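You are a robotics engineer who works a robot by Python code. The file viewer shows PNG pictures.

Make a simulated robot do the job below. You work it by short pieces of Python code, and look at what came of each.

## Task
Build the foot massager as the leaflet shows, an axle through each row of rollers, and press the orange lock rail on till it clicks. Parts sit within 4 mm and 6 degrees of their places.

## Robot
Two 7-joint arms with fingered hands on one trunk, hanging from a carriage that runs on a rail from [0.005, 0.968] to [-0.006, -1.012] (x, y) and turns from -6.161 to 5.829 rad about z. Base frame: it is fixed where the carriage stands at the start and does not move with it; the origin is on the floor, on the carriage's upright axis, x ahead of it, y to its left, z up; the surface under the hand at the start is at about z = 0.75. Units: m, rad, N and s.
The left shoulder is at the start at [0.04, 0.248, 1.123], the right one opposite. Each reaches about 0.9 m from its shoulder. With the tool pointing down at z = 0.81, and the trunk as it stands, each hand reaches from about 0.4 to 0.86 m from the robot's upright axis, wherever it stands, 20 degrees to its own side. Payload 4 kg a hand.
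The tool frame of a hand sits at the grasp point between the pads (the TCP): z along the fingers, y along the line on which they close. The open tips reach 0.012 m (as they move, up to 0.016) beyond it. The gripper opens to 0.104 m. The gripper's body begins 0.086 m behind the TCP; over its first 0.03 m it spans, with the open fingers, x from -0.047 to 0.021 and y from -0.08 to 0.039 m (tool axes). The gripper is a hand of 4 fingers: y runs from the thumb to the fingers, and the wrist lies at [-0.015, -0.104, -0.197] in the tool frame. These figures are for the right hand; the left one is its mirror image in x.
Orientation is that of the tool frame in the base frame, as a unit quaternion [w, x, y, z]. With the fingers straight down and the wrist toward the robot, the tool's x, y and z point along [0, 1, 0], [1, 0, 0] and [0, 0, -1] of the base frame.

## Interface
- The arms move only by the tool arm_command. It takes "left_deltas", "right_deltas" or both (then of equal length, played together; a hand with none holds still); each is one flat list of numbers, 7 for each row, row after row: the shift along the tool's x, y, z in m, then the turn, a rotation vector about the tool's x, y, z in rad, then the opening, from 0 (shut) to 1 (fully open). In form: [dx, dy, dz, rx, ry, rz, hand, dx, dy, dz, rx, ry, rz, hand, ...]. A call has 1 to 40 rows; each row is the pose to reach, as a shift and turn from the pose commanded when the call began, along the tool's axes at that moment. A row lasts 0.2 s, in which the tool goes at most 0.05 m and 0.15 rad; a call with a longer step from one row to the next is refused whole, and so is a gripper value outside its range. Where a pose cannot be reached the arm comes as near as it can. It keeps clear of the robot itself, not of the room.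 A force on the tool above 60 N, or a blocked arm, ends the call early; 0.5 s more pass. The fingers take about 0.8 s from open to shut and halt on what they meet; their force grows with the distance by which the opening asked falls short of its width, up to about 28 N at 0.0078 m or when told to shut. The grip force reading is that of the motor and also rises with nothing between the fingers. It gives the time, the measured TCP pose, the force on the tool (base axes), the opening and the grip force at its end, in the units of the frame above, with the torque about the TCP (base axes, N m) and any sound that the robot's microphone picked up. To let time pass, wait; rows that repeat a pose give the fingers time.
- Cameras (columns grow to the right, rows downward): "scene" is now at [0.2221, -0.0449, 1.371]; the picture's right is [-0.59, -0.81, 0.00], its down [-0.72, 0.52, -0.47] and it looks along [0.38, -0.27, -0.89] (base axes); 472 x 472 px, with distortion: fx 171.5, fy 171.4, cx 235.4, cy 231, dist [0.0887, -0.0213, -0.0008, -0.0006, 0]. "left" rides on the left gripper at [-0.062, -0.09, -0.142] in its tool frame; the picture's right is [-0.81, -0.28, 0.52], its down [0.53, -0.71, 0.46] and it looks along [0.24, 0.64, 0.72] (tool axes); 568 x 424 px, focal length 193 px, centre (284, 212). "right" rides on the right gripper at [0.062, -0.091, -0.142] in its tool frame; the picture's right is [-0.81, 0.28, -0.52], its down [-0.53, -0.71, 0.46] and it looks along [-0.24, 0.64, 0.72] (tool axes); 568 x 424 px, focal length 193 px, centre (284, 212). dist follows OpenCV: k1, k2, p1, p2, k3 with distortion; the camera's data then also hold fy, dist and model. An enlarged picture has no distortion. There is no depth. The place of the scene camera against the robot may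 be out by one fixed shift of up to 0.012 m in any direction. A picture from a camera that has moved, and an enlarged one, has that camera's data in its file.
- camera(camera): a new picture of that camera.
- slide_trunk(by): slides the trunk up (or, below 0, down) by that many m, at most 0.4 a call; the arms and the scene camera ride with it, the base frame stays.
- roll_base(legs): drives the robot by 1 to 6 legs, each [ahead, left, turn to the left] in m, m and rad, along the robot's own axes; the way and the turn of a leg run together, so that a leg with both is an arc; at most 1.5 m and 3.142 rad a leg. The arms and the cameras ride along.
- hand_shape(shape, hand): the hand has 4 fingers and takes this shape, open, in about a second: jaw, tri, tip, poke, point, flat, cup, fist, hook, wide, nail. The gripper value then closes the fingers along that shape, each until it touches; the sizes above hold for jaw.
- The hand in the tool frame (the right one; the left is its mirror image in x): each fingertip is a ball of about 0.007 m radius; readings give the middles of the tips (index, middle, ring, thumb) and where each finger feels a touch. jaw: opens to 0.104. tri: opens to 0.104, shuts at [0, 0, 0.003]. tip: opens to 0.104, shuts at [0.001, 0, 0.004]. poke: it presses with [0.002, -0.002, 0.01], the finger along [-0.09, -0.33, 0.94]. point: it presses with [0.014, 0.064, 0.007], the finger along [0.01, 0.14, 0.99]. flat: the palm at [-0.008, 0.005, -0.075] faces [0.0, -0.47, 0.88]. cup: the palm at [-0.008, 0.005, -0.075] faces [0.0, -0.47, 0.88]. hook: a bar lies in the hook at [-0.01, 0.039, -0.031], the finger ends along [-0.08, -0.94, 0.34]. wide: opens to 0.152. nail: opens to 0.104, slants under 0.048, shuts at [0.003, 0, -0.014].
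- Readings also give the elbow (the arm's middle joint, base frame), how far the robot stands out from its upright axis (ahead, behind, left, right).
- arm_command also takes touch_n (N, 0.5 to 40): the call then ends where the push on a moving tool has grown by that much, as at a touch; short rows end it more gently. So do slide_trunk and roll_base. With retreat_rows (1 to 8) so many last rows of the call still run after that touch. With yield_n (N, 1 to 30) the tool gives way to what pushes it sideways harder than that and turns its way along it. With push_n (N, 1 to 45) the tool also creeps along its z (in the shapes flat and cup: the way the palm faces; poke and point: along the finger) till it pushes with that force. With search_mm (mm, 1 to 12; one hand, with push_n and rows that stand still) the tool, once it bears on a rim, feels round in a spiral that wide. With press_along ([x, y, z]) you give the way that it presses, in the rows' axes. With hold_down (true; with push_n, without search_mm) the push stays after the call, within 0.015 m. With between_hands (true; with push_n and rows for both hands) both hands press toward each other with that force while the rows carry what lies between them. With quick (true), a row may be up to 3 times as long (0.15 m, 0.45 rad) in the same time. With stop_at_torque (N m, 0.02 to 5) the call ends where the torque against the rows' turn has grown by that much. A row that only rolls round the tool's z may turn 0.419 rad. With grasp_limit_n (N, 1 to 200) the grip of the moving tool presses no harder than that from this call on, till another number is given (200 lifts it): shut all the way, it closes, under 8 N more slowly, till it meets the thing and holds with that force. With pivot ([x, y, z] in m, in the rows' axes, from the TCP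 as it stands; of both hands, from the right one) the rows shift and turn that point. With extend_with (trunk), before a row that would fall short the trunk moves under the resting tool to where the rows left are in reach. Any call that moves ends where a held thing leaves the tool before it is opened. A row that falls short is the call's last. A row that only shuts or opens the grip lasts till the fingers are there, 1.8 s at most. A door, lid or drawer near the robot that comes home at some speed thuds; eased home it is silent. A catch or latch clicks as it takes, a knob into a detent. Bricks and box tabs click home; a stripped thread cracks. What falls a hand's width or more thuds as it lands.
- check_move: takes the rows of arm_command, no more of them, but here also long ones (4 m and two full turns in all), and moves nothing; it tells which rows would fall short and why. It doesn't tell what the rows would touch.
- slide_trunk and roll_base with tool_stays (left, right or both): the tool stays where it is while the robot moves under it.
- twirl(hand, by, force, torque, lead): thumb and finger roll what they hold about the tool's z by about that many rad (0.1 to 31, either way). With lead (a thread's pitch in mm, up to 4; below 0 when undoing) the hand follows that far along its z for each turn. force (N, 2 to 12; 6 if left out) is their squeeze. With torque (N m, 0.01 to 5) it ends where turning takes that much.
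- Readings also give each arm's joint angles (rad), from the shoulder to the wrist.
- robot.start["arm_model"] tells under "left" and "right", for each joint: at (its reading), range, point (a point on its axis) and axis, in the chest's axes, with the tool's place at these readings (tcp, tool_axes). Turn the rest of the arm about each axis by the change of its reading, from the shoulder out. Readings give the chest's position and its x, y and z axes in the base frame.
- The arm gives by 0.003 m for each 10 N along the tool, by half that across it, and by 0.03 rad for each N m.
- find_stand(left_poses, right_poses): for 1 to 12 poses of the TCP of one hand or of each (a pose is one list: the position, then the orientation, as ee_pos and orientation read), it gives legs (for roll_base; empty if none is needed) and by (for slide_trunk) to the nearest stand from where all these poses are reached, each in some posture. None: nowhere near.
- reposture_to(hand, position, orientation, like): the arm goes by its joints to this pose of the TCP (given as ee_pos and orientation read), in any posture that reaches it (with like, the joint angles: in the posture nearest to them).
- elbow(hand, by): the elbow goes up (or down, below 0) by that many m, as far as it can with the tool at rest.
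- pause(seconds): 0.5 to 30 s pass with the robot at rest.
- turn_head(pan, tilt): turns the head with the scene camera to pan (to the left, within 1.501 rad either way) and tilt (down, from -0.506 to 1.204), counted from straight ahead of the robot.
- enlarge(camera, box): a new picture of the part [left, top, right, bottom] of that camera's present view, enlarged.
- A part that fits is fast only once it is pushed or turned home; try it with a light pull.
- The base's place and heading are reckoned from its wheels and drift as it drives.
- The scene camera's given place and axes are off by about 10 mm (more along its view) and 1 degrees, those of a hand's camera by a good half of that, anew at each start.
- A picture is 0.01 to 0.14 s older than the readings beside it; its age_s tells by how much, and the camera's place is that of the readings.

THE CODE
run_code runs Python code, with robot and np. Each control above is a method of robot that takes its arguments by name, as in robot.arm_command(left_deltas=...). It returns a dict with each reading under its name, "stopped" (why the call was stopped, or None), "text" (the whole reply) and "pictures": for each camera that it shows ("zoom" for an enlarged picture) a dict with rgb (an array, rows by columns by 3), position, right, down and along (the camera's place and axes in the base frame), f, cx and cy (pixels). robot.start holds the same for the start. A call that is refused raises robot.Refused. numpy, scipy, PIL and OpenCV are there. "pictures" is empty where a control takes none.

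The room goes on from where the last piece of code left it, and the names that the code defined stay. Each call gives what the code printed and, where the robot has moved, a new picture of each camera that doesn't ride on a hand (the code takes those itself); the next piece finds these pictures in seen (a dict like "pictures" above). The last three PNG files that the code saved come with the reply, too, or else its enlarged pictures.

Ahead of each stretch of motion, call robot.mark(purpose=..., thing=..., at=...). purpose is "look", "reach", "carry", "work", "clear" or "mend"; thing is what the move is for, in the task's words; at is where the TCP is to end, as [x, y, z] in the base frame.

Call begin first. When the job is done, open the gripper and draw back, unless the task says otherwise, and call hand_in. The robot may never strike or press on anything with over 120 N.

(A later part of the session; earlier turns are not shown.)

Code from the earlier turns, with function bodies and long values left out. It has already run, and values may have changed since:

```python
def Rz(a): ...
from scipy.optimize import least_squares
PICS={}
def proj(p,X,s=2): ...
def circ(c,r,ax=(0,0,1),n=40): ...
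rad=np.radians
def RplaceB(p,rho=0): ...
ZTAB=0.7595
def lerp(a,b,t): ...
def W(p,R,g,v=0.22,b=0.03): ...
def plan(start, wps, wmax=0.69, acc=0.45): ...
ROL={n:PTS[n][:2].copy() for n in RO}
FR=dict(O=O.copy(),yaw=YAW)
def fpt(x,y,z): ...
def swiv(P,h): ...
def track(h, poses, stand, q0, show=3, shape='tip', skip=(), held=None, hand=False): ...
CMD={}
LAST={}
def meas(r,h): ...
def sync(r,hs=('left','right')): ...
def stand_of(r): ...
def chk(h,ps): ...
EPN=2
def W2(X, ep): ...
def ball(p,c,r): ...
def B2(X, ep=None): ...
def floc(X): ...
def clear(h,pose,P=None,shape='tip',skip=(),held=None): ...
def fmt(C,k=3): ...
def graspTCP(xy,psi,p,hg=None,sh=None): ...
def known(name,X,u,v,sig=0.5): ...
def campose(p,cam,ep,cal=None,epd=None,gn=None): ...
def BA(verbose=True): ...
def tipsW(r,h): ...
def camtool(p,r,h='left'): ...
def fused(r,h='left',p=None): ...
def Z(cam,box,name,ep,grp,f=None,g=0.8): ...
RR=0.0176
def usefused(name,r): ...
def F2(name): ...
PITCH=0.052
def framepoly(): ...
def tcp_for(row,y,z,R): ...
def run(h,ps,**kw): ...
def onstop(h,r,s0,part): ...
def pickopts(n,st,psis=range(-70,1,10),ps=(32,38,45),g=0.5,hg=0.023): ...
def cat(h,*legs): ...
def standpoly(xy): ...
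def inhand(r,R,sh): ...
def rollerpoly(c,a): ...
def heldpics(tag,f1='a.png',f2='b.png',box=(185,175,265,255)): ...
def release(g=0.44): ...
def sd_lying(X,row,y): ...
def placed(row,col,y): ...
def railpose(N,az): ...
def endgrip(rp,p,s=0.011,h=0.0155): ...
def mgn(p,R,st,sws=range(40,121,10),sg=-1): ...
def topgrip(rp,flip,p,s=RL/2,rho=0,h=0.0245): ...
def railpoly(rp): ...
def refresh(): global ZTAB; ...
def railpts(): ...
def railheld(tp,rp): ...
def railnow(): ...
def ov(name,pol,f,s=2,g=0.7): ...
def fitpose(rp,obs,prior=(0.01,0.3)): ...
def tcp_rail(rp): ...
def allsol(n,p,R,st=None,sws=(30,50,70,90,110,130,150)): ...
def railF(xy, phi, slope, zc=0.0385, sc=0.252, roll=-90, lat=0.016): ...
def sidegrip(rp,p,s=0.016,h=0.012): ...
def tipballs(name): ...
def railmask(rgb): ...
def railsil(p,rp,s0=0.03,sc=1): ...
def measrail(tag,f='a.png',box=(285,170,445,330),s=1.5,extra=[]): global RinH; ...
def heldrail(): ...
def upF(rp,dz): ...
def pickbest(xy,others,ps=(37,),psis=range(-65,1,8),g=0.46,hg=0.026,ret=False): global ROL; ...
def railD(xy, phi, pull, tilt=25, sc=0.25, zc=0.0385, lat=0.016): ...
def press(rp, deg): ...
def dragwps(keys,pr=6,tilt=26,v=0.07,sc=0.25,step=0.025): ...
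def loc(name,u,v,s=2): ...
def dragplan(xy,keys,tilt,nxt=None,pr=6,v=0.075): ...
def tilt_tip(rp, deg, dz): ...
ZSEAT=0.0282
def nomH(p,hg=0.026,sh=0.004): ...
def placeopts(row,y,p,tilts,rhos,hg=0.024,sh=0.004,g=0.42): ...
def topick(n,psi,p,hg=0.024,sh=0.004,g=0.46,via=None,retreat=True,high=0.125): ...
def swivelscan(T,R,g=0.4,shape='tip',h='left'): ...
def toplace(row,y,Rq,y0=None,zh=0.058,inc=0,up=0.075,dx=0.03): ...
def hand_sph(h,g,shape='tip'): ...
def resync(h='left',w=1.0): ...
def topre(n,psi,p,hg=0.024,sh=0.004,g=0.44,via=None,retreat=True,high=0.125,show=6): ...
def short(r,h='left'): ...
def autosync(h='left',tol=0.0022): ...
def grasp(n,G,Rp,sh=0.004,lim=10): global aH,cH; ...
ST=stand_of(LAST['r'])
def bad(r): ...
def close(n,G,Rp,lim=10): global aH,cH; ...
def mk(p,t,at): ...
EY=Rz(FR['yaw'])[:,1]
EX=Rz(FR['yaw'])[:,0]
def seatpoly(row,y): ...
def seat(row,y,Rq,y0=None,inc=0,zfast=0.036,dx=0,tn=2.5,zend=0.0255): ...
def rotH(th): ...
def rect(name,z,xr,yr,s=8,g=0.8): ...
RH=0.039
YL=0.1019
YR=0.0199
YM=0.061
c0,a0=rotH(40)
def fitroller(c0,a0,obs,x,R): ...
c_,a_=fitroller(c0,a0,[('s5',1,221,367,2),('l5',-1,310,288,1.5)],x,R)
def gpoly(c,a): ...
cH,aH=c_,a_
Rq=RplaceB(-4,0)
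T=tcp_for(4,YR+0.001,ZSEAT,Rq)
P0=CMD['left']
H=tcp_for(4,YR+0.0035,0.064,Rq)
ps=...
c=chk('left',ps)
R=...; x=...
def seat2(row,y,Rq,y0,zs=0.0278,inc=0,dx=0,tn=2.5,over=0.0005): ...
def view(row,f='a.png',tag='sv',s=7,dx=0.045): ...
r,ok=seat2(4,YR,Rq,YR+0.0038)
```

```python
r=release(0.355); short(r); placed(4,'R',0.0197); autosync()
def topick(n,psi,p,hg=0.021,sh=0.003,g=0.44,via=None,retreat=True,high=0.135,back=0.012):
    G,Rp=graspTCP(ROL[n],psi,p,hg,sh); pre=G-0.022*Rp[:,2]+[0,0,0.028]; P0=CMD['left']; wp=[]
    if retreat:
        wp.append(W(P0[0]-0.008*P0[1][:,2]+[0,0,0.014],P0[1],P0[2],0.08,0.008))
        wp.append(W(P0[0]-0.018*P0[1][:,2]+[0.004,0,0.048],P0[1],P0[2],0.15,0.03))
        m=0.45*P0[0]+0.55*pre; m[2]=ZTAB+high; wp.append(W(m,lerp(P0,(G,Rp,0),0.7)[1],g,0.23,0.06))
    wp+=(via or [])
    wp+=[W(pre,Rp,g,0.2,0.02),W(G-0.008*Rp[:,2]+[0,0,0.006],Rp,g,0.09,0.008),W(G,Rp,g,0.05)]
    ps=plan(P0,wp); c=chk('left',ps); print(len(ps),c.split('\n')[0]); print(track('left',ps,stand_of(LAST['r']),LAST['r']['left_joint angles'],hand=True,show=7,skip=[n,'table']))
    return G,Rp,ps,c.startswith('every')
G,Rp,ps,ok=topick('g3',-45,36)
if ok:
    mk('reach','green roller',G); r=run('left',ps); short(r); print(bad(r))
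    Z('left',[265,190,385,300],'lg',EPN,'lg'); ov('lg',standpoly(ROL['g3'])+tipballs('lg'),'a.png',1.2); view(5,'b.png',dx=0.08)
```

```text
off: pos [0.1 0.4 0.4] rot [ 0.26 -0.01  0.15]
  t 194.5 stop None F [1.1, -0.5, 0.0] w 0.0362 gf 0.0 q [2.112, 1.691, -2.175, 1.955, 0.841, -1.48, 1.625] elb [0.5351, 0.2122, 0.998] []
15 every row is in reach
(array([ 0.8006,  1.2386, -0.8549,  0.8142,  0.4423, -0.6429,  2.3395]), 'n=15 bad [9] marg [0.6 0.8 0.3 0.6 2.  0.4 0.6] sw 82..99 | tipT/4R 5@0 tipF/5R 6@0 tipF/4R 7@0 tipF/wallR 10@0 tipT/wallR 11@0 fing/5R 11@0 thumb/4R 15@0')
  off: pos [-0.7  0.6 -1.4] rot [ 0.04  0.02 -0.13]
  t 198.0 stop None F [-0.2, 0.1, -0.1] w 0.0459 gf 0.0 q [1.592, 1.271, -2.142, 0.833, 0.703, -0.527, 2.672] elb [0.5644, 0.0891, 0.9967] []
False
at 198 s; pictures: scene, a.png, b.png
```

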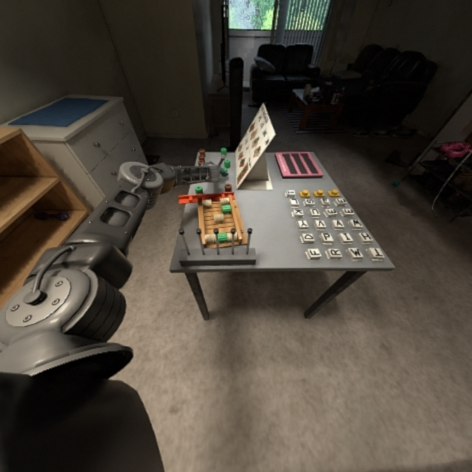

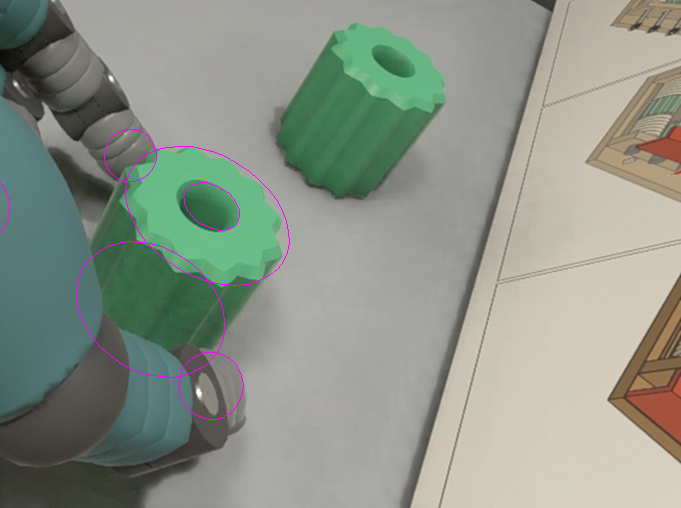

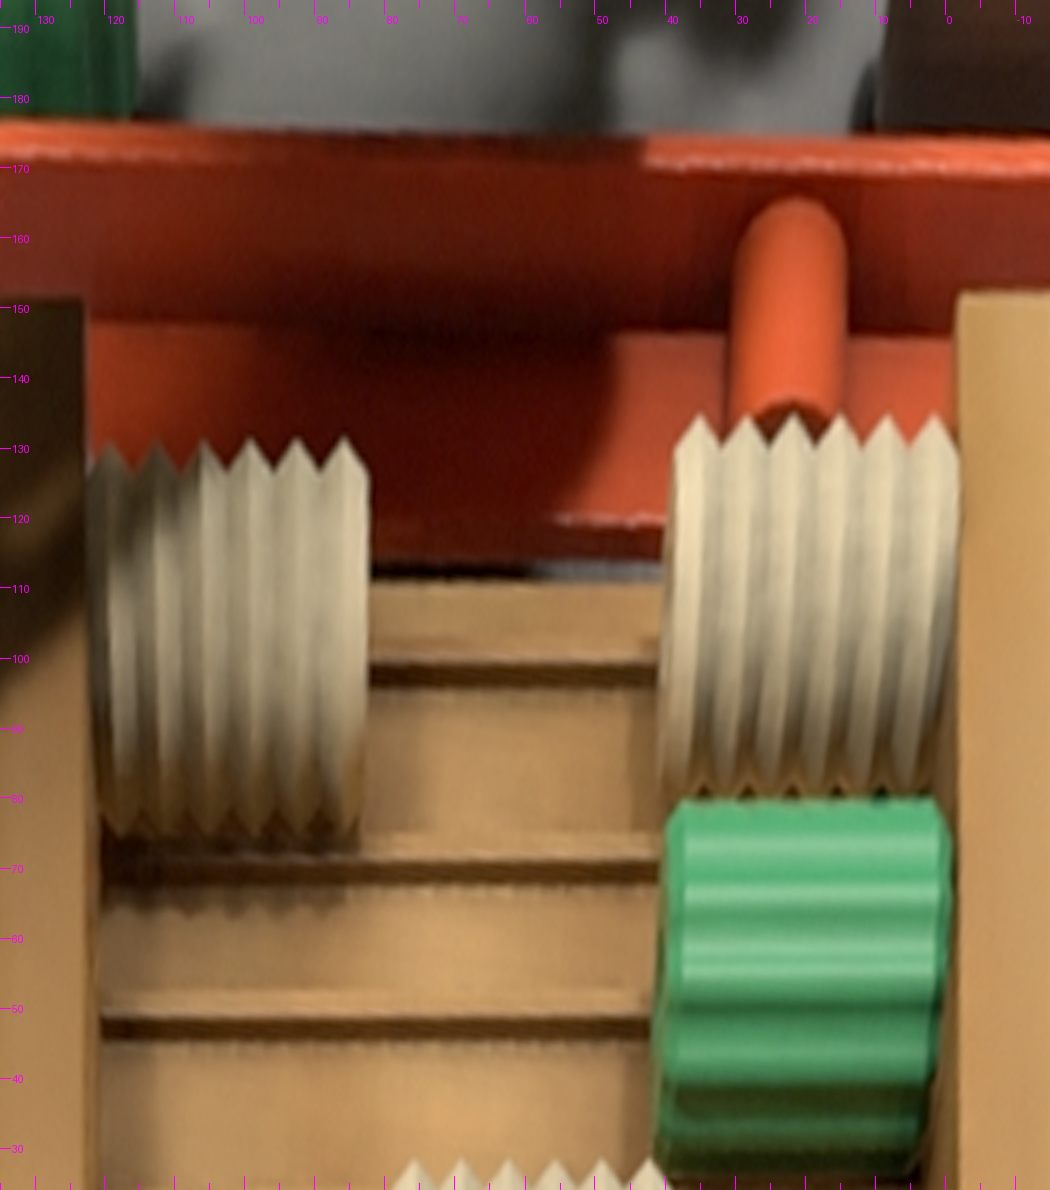

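```python
r=close('g3',G,Rp)
Rq=RplaceB(36,3); ps,ok=toplace(5,0.0613,Rq,zh=0.0675,up=0.08,dx=0.03)
def hoverview(row,f='b.png'):
    x,R,_=fused(LAST['r']); c=floc(x+R@cH); print('model',c)
    uv=proj(robot.camera(camera='scene')['pictures']['scene'],x+R@cH-[0,0,0.012],1)[0]
    Z('scene',[uv[0]-20,uv[1]-20,uv[0]+20,uv[1]+20],'sv',EPN,'sv'); rect('sv',c[2],(c[0]-0.08,c[0]+0.04),(-0.005,0.125),s=8).save(f)
    Z('left',[265,190,385,300],'lv',EPN,'lv'); x=PICS['lv']['p']['position']-R@np.array([-0.0625,-0.0905,-0.142]); ov('lv',gpoly(x+R@cH,R@aH)+framepoly(),'a.png',1.5)
    return c
if ok:
    mk('carry','green roller',tcp_for(5,YM,ZSEAT,Rq))
    r=run('left',ps); short(r); print(bad(r)); c=hoverview(5)
```

```text
off: pos [-0.7  0.7 -1.1] rot [0.14 0.15 0.04]
  t 199.5 stop None F [0.2, -0.5, 0.2] w 0.0313 gf 9.6 q [1.593, 1.271, -2.142, 0.834, 0.703, -0.529, 2.67] elb [0.5657, 0.0915, 1.0018] ['left_touch: [[-0.0018, 0.0173, 0.0037], -, -, [-0.0004, -0.0169, 0.004]]']
cH [-0.0005 -0.0005  0.0082] sh 0.004258267083709538
18 every row is in reach
(array([ 1.7308,  1.3599, -1.7989,  1.5179,  0.8778, -1.913 ,  1.0903]), 'n=18 bad [] marg [0.7 1.1 0.3 0.8 1.9 0.1 0.4] sw 64..85 | held/5R 7@17 held/5L 9@17 tipF/5R 25@17 tipT/5R 26@17 tipF/5L 29@17 held/4R 30@17 tipT/5L 31@17')
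  off: pos [-2.5 -1.1 -0.1] rot [ 0.18 -0.2   0.27]
  t 203.6 stop None F [0.1, 0.5, -1.4] w 0.029 gf 10.2 q [1.836, 1.347, -1.944, 1.522, 0.915, -1.892, 1.127] elb [0.5636, 0.1109, 1.0378] ['left_touch: [[-0.0003, 0.0173, 0.0048], -, -, [0.0002, -0.0163, 0.0038]]']
False
model [0.1013 0.0606 0.0674]
at 204 s; pictures: scene, b.png, a.png
```

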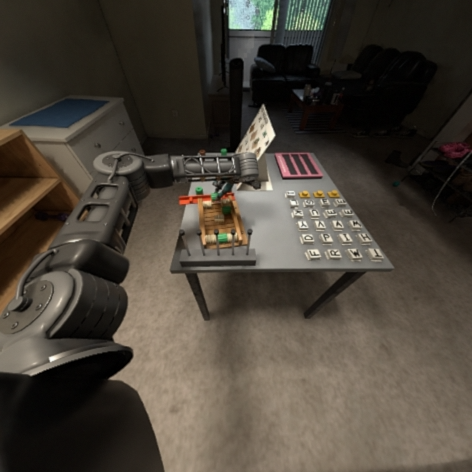

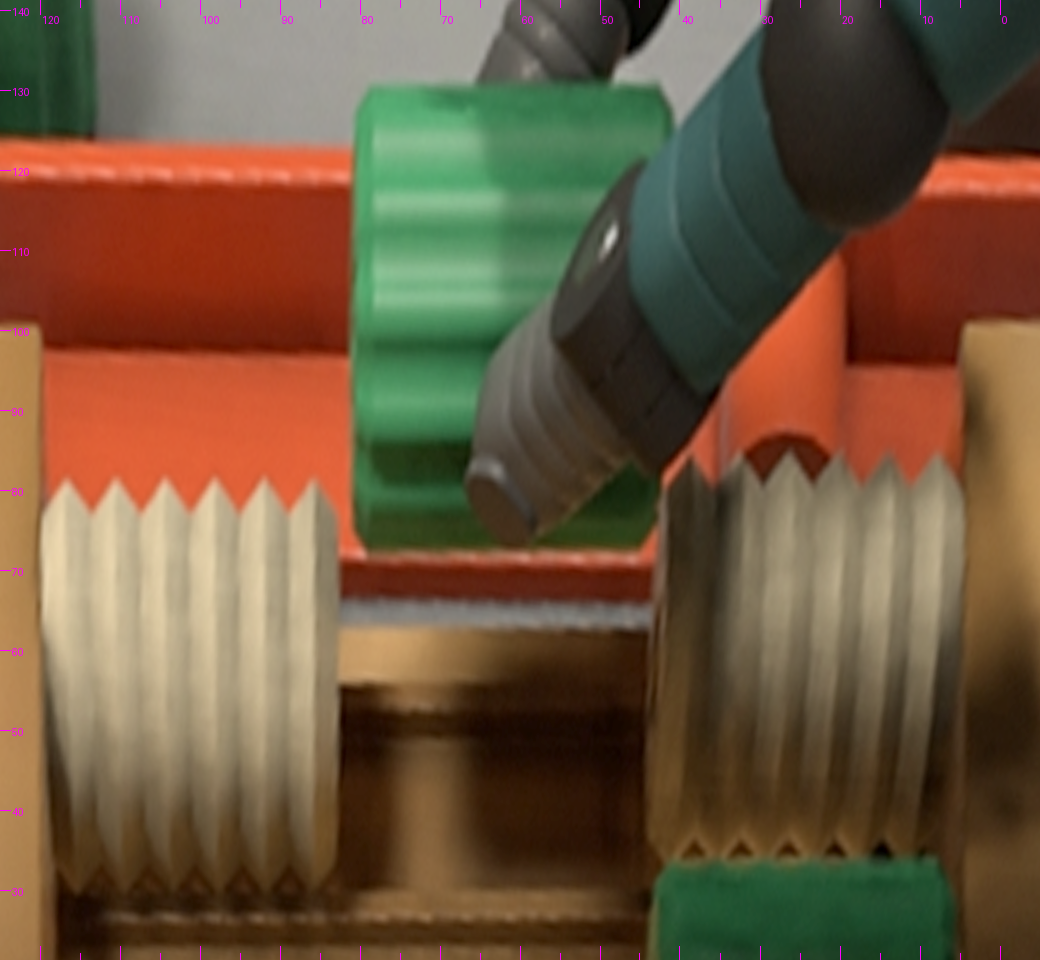

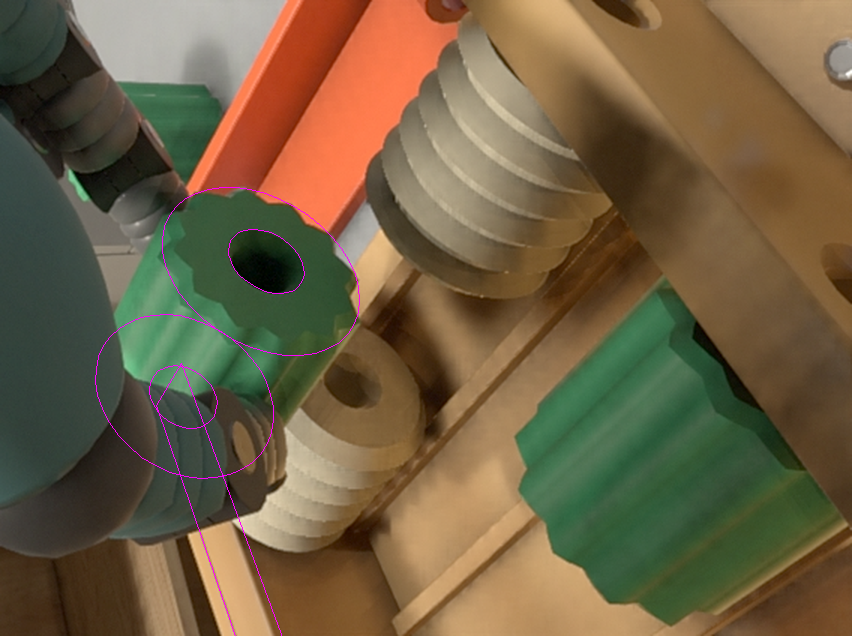

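```python
def lower(c,row,y,zend=0.0265,tn=2.5,x0=0.0004):
    # c = measured roller centre (frame axes); relative move from the commanded pose
    P0=CMD['left']; d=EX*((row-3)*PITCH+x0-c[0])+EY*(y-c[1])
    ps=plan(P0,[W(P0[0]+d+[0,0,-0.003],P0[1],0,0.015,0.001),W(P0[0]+d+[0,0,0.036-c[2]],P0[1],0,0.022,0.002),W(P0[0]+d+[0,0,zend-c[2]],P0[1],0,0.012)],acc=0.15)
    t=chk('left',ps)
    if not t.startswith('every'): print(t); raise Exception('no reach')
    r=run('left',ps,touch_n=tn); x,R,L=fused(r); cc=floc(x+R@cH); print('seat',cc,r['left_wrist_force'],r['stopped'] and r['stopped'][:30],len(ps),'q',r['left_joint angles'],[l for l in r['text'].split('\n') if l.startswith('left_touch')])
    return r,cc[2]<0.032
r,ok=lower([0.1011,0.0614,0.0674],5,0.061); print(ok); view(5)
```

```text
off: pos [-0.3 -1.   3. ] rot [ 0.1  -0.13  0.3 ]
seat [0.1069 0.0599 0.0296] [-0.9, -0.9, -0.2] stopped in row 12 (left hand): 12 q [1.756, 1.332, -1.953, 1.489, 0.923, -1.815, 1.175] ['left_touch: [[0.0004, 0.0168, 0.0036], -, -, [-0.001, -0.0176, 0.0044]]']
True
at 207 s; pictures: scene, a.png
```

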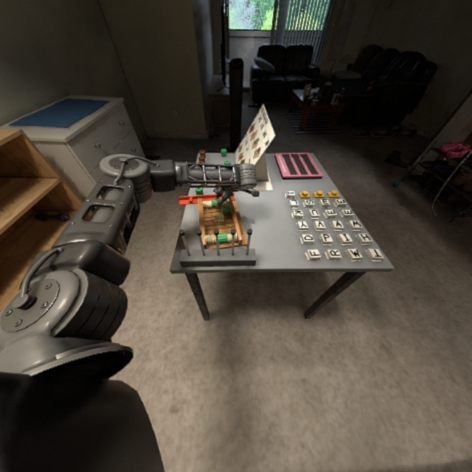

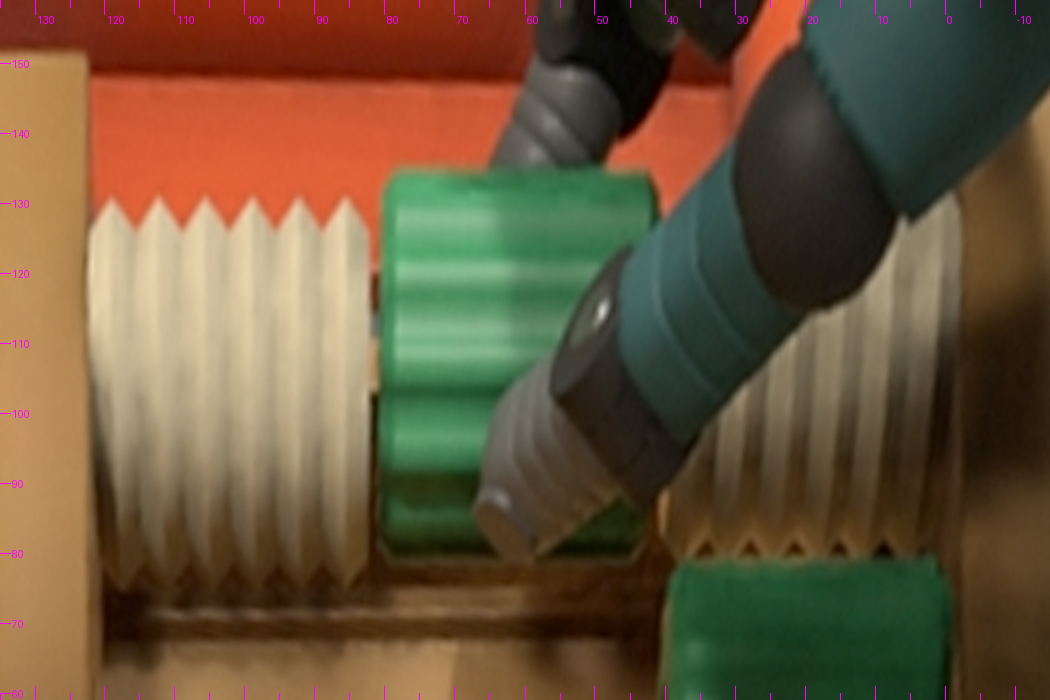

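```python
r=release(0.37); short(r); placed(5,'M',0.061); autosync()
for n in ('g6','b4'):
    R_={k:v for k,v in ROL.items() if k!=n}
    for p in (36,42,48,54,60):
        for hg in (0.021,0.026):
            print(n,p,hg,pickbest(ROL[n],dict(R_),ps=(p,),psis=range(-90,21,10),g=0.42,hg=hg))
```

```text
off: pos [-0.2 -0.9  0.1] rot [ 0.1  -0.13  0.3 ]
  t 208.0 stop None F [-0.1, 0.4, -0.3] w 0.0384 gf 0.1 q [1.756, 1.332, -1.953, 1.489, 0.923, -1.815, 1.175] elb [0.5683, 0.1046, 1.0271] []
g6 36 0.021 (np.float64(-0.0016547123484564833), -50, 36, 'thumb/rail -2 tipT/rail -0')
g6 36 0.026 (np.float64(0.0010476503594746625), -50, 36, 'tipT/rail 1 thumb/rail 3')
g6 42 0.021 (np.float64(-0.0004623529689288027), -50, 42, 'thumb/rail -0 tipT/rail -0')
g6 42 0.026 (np.float64(0.0033839066857745256), -40, 42, 'tipT/rail 3 thumb/rail 5')
g6 48 0.021 (np.float64(0.00265187482833003), 0, 48, 'curl/rail 3 thumb/rail 9')
g6 48 0.026 (np.float64(0.0076518748283300325), 0, 48, 'curl/rail 8 thumb/rail 12')
g6 54 0.021 (np.float64(0.007727122206223583), 0, 54, 'curl/rail 8 thumb/rail 11')
g6 54 0.026 (np.float64(0.012727122206223587), 0, 54, 'curl/rail 13 thumb/rail 14')
g6 60 0.021 (np.float64(0.012013871561785891), 0, 60, 'curl/rail 12 thumb/rail 12')
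g6 60 0.026 (np.float64(0.015496439874830641), 0, 60, 'thumb/rail 15 curl/rail 17')
b4 36 0.021 (np.float64(-0.0012278998844282444), -90, 36, 'thumb/rail -1 tipT/rail -1')
b4 36 0.026 (np.float64(0.0021858911068577637), -50, 36, 'tipT/rail 2 thumb/rail 3')
b4 42 0.021 (np.float64(-9.66599933324968e-05), -30, 42, 'thumb/rail -0 curl/rail 1')
b4 42 0.026 (np.float64(0.00453695909538295), -40, 42, 'thumb/rail 5 tipT/rail 5')
b4 48 0.021 (np.float64(0.001233595158467585), -30, 48, 'thumb/rail 1 curl/rail 4')
b4 48 0.026 (np.float64(0.006039886757852282), -30, 48, 'thumb/rail 6 curl/rail 8')
b4 54 0.021 (np.float64(0.007727122206223583), 0, 54, 'curl/rail 8 thumb/rail 14')
b4 54 0.026 (np.float64(0.012312211189770068), 0, 54, 'curl/rail 12 thumb/rail 17')
b4 60 0.021 (np.float64(0.011432231125079639), 0, 60, 'curl/rail 11 thumb/rail 15')
b4 60 0.026 (np.float64(0.016070388664760057), 0, 60, 'curl/rail 16 tipT/leaflet 17')
at 208 s; pictures: scene
```

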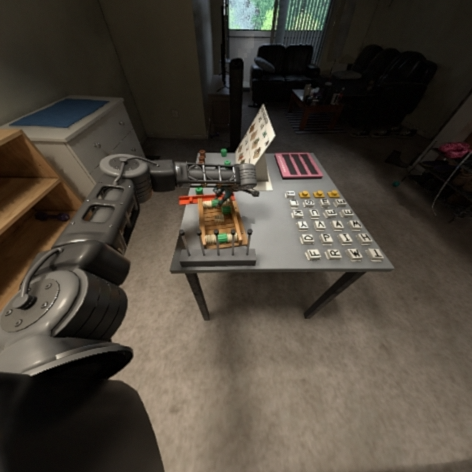

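```python
for psi in (-15,-8,0):
    G,Rp=graspTCP(ROL['g6'],psi,49,0.025,0.003); print(psi,mgn(G,Rp,ST)[:2],fmt(clear('left',(G,Rp,0.42),skip=['g6','table']),3))
placeopts(4,YL-0.004,49,(30,34),(0,),hg=0.025,sh=0.003,g=0.35); placeopts(2,YL-0.004,49,(30,34),(4,8),hg=0.025,sh=0.003,g=0.35)
G,Rp,ps,ok=topick('g6',-8,49,hg=0.025,g=0.43,high=0.115)
```

```text
-15 (np.float64(0.36651796576680096), 100) curl/rail 5 thumb/rail 7 tipT/rail 12
-8 (np.float64(0.26754025347816945), 100) curl/rail 6 thumb/rail 9 tipT/rail 15
0 (np.float64(0.16800905914394804), 100) curl/rail 8 thumb/rail 12 palm/wallL 18
4 y 0.098 p 49 tilt 30 rho 0 mg 0.47 sw 50 tipF/5L 3 fing/5L 5 fing/5M 8 thumb/3M 9 tipF/5M 13
4 y 0.098 p 49 tilt 34 rho 0 mg 0.47 sw 50 tipF/5L 3 fing/5L 4 fing/5M 5 thumb/3M 7 tipF/5M 12
2 y 0.098 p 49 tilt 30 rho 4 mg 0.41 sw 50 fing/3M 5 tipT/1L 8 thumb/1L 9 thumb/1M 12 tipF/3M 12
2 y 0.098 p 49 tilt 30 rho 8 mg 0.41 sw 50 fing/3M 3 tipT/1L 9 thumb/1L 12 tipF/3M 12 thumb/1M 14
2 y 0.098 p 49 tilt 34 rho 4 mg 0.41 sw 50 fing/3M 3 tipT/1L 7 thumb/1L 8 thumb/1M 9 tipF/3M 11
2 y 0.098 p 49 tilt 34 rho 8 mg 0.41 sw 50 fing/3M 1 tipT/1L 8 thumb/1L 10 tipF/3M 11 thumb/1M 11
19 every row is in reach
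(array([ 0.3404,  1.6861, -0.7153,  1.6304,  0.7822, -1.5384,  2.9881]), 'n=19 bad [8] marg [0.7 0.7 0.2 0.8 1.9 0.1 0. ] sw 66..91 | curl/rail 6@18 tipT/5M 7@0 thumb/rail 9@18 tipF/5M 11@0 tipT/5R 12@0 tipT/rail 15@17 thumb/5M 16@0')
at 208 s; pictures: scene
```

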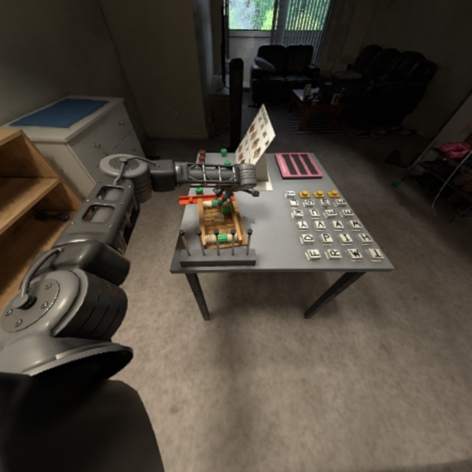

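```python
G,Rp,ps,ok=topick('g6',-13,50,hg=0.0255,g=0.43,high=0.115)
swivelscan(G,Rp)
if ok:
    mk('reach','green roller',G); r=run('left',ps); short(r); print(bad(r))
    Z('left',[265,190,385,300],'lg',EPN,'lg'); ov('lg',standpoly(ROL['g6'])+tipballs('lg'),'a.png',1.2); view(5,'b.png',dx=0.08)
```

```text
19 every row is in reach
(array([ 0.3454,  1.7486, -0.7671,  1.6682,  0.8052, -1.4388,  2.9577]), 'n=19 bad [8] marg [0.4 0.7 0.  0.7 1.9 0.1 0. ] sw 66..87 | curl/rail 6@18 tipT/5M 7@0 thumb/rail 8@18 tipF/5M 11@0 tipT/5R 12@0 tipT/rail 13@18 thumb/5M 16@0')
  sw 70 [ 0.5  1.7 -0.9  1.7  0.8 -1.5  2.9] [0.54 0.2  1.05] 
  sw 80 [ 1.5  1.7 -1.8  1.7  0.7 -1.5  2.8] [0.53 0.22 1.01] 
  sw 90 [ 2.3  1.8 -2.4  1.7  0.5 -1.6  2.7] [0.53 0.22 0.97] 
  sw 100 [-0.5  1.3  0.5  1.7  0.4 -1.7  2.6] [0.52 0.22 0.93] 
  sw 110 [-0.4  1.1  0.5  1.7  0.3 -1.7  2.5] [0.51 0.21 0.9 ] 
  sw 120 [-0.2  1.   0.5  1.7  0.1 -1.7  2.4] [0.5  0.2  0.86] 
  sw 130 [-0.1  0.9  0.5  1.7 -0.  -1.7  2.3] [0.48 0.18 0.83] 
  off: pos [-1.1  0.3 -0.6] rot [ 0.13 -0.02  0.22]
  t 212.2 stop None F [0.1, -0.6, 0.3] w 0.0427 gf 0.1 q [1.752, 1.696, -1.993, 1.67, 0.632, -1.569, 2.82] elb [0.5312, 0.216, 1.0018] []
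False
at 212 s; pictures: scene, a.png, b.png
```

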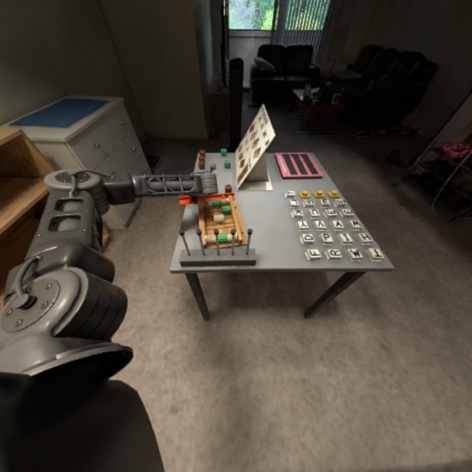

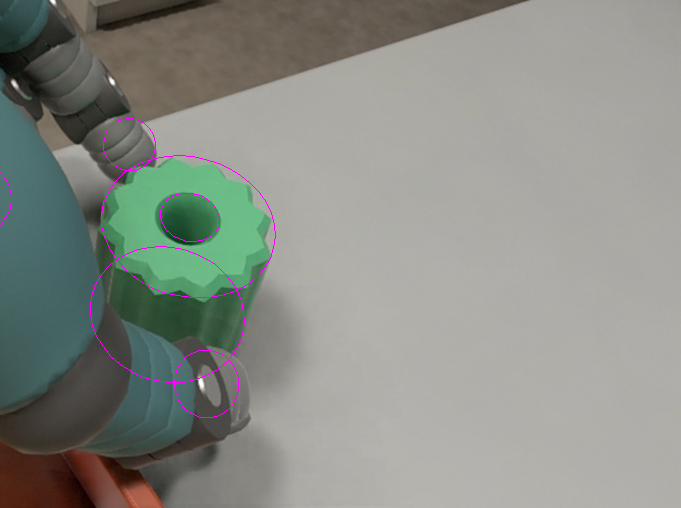

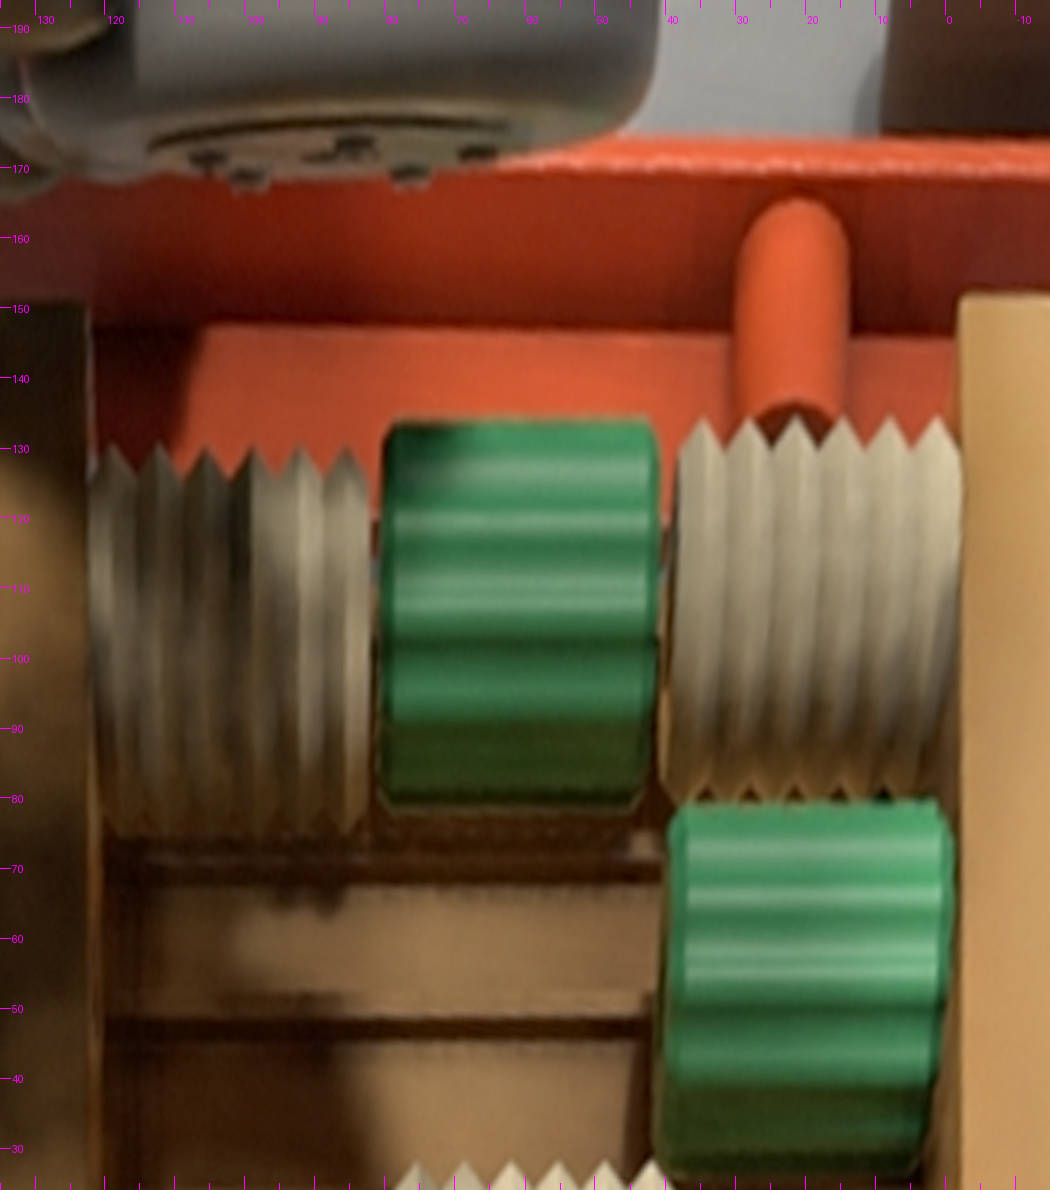

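```python
r=close('g6',G,Rp)
Rq=RplaceB(33,0); ps,ok=toplace(4,YL-0.007,Rq,zh=0.07,up=0.075,dx=0.015)
if ok:
    mk('carry','green roller',tcp_for(4,YL,ZSEAT,Rq))
    r=run('left',ps); short(r); print(bad(r)); x,R,_=fused(r); print(floc(x+R@cH))
    Z('left',[265,190,385,300],'lv',EPN,'lv'); ov('lv',gpoly(x+R@cH,R@aH)+framepoly(),'a.png',1.5)
    Z('scene',[192,182,242,232],'sv',EPN,'sv'); ov('sv',gpoly(x+R@cH,R@aH)+framepoly(),'b.png',2)
```

```text
off: pos [-1.4  0.1 -0.6] rot [-0.03  0.11  0.03]
  t 213.6 stop None F [-0.8, -0.5, -0.7] w 0.0285 gf 10.3 q [1.752, 1.696, -1.993, 1.67, 0.634, -1.569, 2.819] elb [0.5355, 0.2193, 1.0065] ['left_touch: [[-0.0005, 0.018, 0.0039], -, -, [-0.0021, -0.0166, 0.004]]']
cH [ 0.001  -0.      0.0112] sh 0.00464146936361744
17 every row is in reach
(array([-0.3126,  1.9382,  0.0352,  1.834 ,  1.1845, -1.7286,  1.4269]), 'n=17 bad [12] marg [0.5 0.6 0.2 0.7 1.7 0.  0.2] sw 63..93 | held/rail 12@0 held/wallL 17@16 curl/rail 25@0 thumb/rail 25@0 tipT/rail 25@0 held/5L 27@16 curl/wallL 28@0')
  off: pos [-1.  -1.   0.6] rot [0.04 0.   0.07]
  t 217.9 stop None F [0.1, -0.5, -0.4] w 0.0283 gf 9.6 q [2.278, 1.487, -2.353, 1.833, 0.908, -1.972, 1.285] elb [0.5566, 0.1624, 1.0344] ['left_touch: [[-0.0007, 0.0171, 0.0041], -, -, [-0.0022, -0.0165, 0.004]]']
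False
[0.0509 0.0941 0.0706]
at 218 s; pictures: scene, a.png, b.png
```

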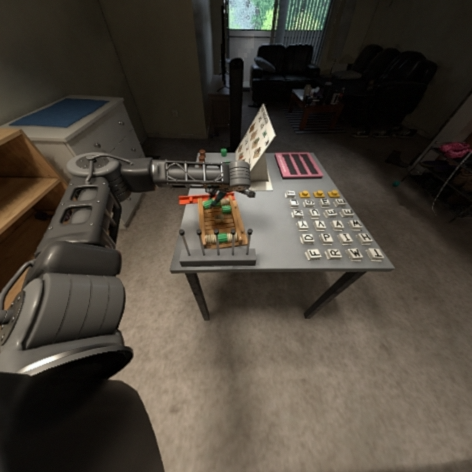

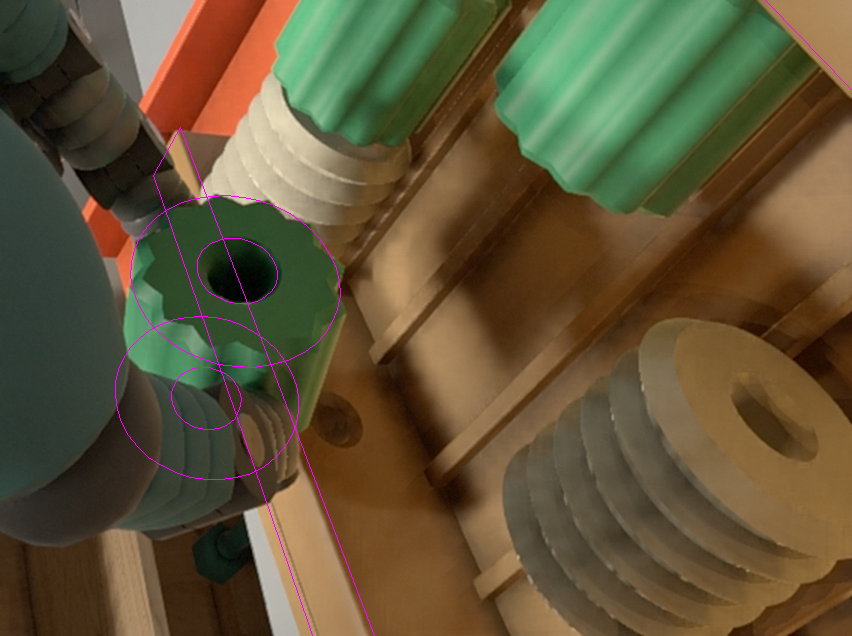

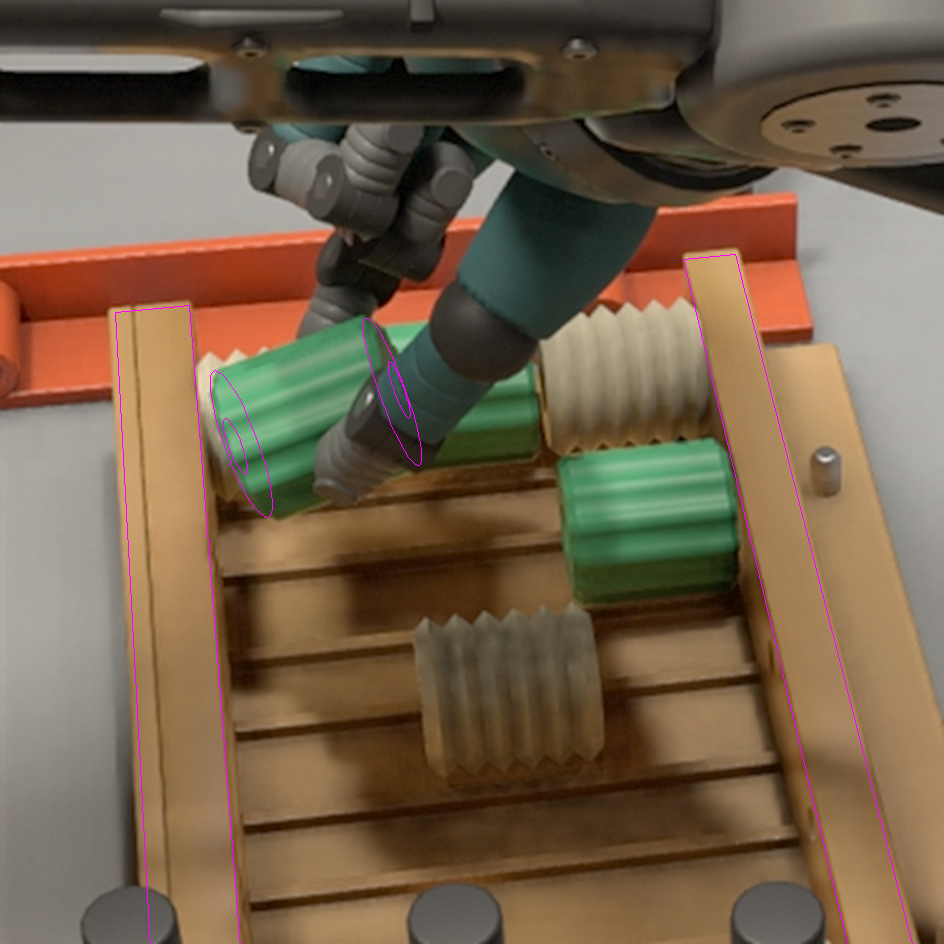

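```python
r,ok=seat2(4,YL-0.0016,Rq,0.0945,zs=0.0260); print(ok); view(4)
```

```text
off: pos [ 1.8 -7.4  1.5] rot [0.03 0.11 0.27]
seat [0.0527 0.0932 0.0275] [0.6, -0.8, 3.4] stopped in row 12 (left hand): 14 q [2.105, 1.473, -2.288, 1.815, 0.906, -1.894, 1.356] ['left_touch: [[-0.0004, 0.0171, 0.0053], -, -, [-0.0014, -0.0172, 0.0053]]']
True
at 221 s; pictures: scene, a.png
```

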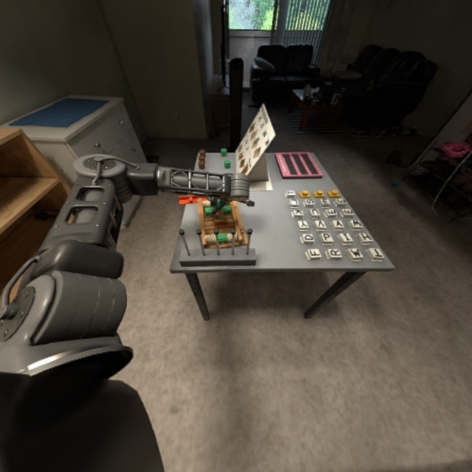

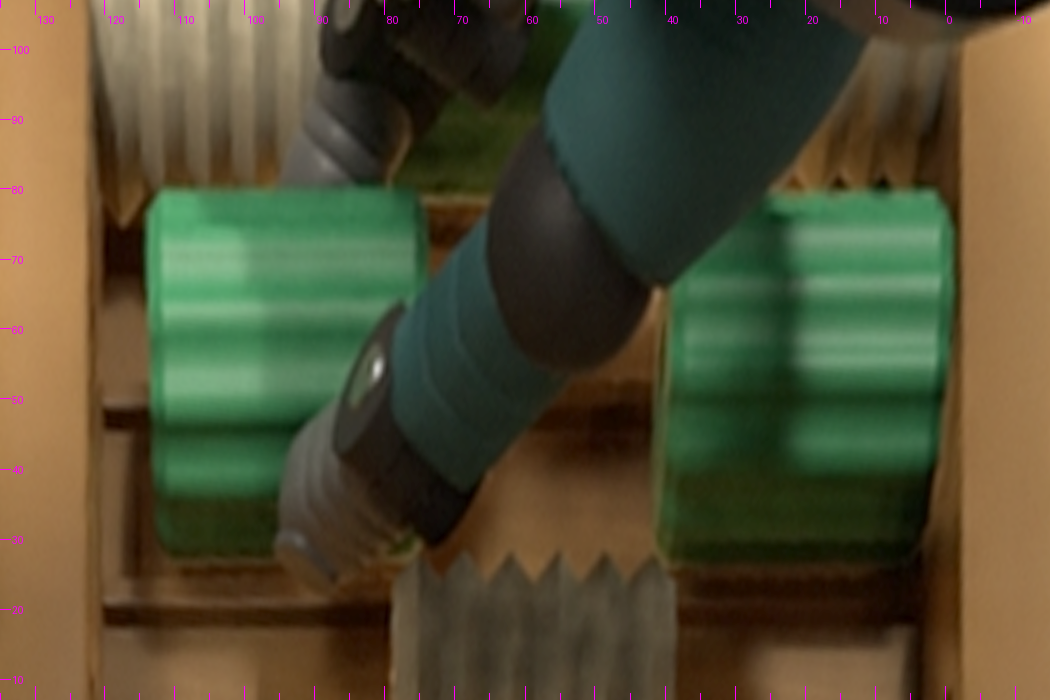

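```python
def slide(dy,dz=0.0012,tn=2.0,dx=0):
    P0=CMD['left']; ps=plan(P0,[W(P0[0]+[0,0,dz]+EY*dy*0.15+EX*dx,P0[1],0,0.012,0.001),W(P0[0]+[0,0,dz]+EY*dy+EX*dx,P0[1],0,0.012)],acc=0.15)
    r=run('left',ps,touch_n=tn); x,R,_=fused(r); print(floc(x+R@cH)); short(r); return r
r=slide(0.0088,0.0016); view(4)
```

```text
off: pos [ 0.2 -0.3  0.5] rot [0.04 0.   0.07]
[0.0521 0.1017 0.0281]
  t 221.9 stop None F [1.3, -0.4, -0.4] w 0.0281 gf 9.6 q [2.112, 1.508, -2.281, 1.84, 0.883, -1.906, 1.342] elb [0.5565, 0.1621, 1.0233] ['left_touch: [[-0.0012, 0.0168, 0.005], -, -, [-0.0025, -0.0173, 0.0056]]']
at 222 s; pictures: scene, a.png
```

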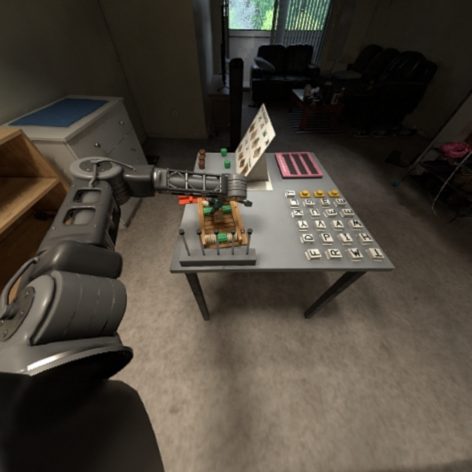

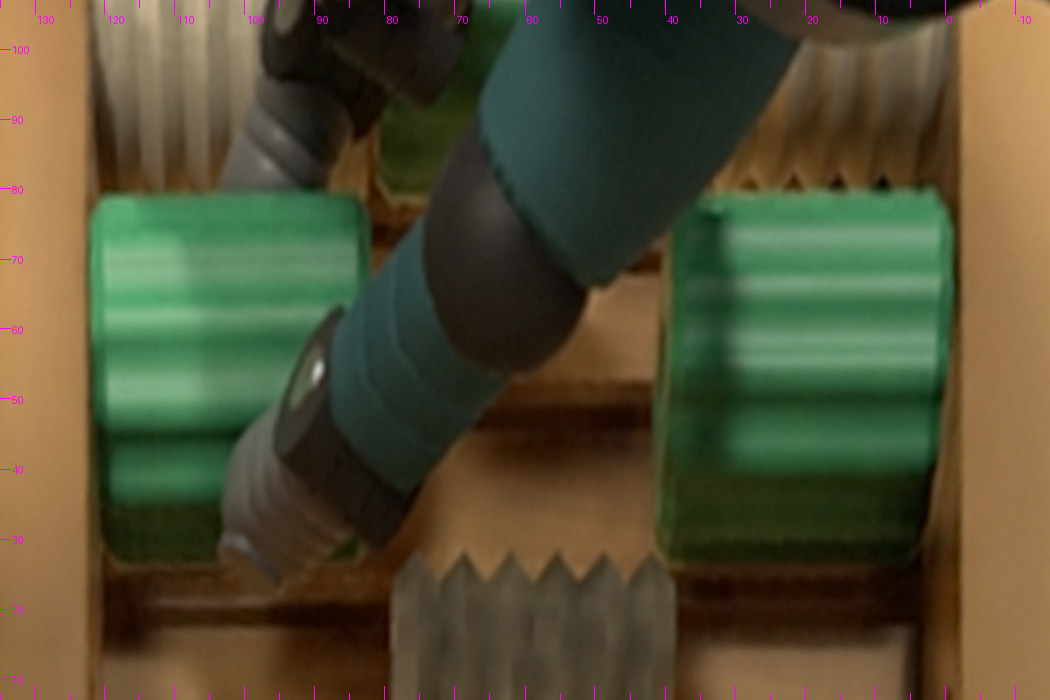

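```python
r=release(0.345); short(r); placed(4,'L',0.1019); autosync()
import linecache
ks=sorted([k for k in linecache.cache if k.startswith('code')],key=lambda k:int(k[4:]))
print(len(ks))
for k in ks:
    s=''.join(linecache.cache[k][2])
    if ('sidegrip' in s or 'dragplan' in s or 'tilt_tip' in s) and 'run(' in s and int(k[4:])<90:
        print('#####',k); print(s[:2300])
```

```text
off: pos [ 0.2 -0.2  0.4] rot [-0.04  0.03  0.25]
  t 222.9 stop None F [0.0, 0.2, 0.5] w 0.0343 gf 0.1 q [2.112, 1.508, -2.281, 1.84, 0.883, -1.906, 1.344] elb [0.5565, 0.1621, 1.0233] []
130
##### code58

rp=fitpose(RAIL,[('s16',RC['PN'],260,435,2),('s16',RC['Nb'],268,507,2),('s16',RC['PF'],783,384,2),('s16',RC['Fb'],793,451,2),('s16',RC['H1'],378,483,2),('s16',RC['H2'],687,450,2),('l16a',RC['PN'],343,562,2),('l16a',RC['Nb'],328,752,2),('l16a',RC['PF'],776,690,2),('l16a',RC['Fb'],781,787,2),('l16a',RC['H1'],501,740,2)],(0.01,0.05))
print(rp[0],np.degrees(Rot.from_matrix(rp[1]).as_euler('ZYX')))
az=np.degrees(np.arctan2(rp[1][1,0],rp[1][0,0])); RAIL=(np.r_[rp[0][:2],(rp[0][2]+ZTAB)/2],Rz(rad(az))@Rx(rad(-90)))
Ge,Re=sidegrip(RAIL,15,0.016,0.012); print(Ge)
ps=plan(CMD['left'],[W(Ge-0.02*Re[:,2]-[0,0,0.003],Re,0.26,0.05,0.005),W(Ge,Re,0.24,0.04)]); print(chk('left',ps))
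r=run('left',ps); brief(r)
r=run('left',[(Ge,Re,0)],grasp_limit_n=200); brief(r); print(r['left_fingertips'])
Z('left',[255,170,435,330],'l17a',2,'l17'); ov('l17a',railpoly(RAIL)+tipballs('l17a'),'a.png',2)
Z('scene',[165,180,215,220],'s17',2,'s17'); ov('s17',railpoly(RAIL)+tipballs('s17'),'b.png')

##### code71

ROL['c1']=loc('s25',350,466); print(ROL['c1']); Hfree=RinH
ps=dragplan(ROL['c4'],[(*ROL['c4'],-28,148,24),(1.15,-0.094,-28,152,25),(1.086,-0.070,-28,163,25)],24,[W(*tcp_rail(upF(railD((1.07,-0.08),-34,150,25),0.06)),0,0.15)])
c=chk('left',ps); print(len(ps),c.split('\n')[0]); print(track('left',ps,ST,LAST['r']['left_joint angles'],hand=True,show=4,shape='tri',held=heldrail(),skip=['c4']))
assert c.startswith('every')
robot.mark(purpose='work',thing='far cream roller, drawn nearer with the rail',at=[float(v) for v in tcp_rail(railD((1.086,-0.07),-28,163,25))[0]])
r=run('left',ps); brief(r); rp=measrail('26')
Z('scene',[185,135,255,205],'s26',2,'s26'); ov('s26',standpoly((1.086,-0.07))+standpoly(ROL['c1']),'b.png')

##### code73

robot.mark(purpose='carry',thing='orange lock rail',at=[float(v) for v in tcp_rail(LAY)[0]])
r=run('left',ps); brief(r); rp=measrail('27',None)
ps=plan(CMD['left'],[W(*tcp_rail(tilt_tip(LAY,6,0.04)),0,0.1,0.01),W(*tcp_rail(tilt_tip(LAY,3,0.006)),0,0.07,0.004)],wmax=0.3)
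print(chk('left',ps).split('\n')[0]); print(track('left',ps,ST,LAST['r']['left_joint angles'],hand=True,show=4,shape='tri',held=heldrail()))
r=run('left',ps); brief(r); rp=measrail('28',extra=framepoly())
at 223 s; pictures: scene
```

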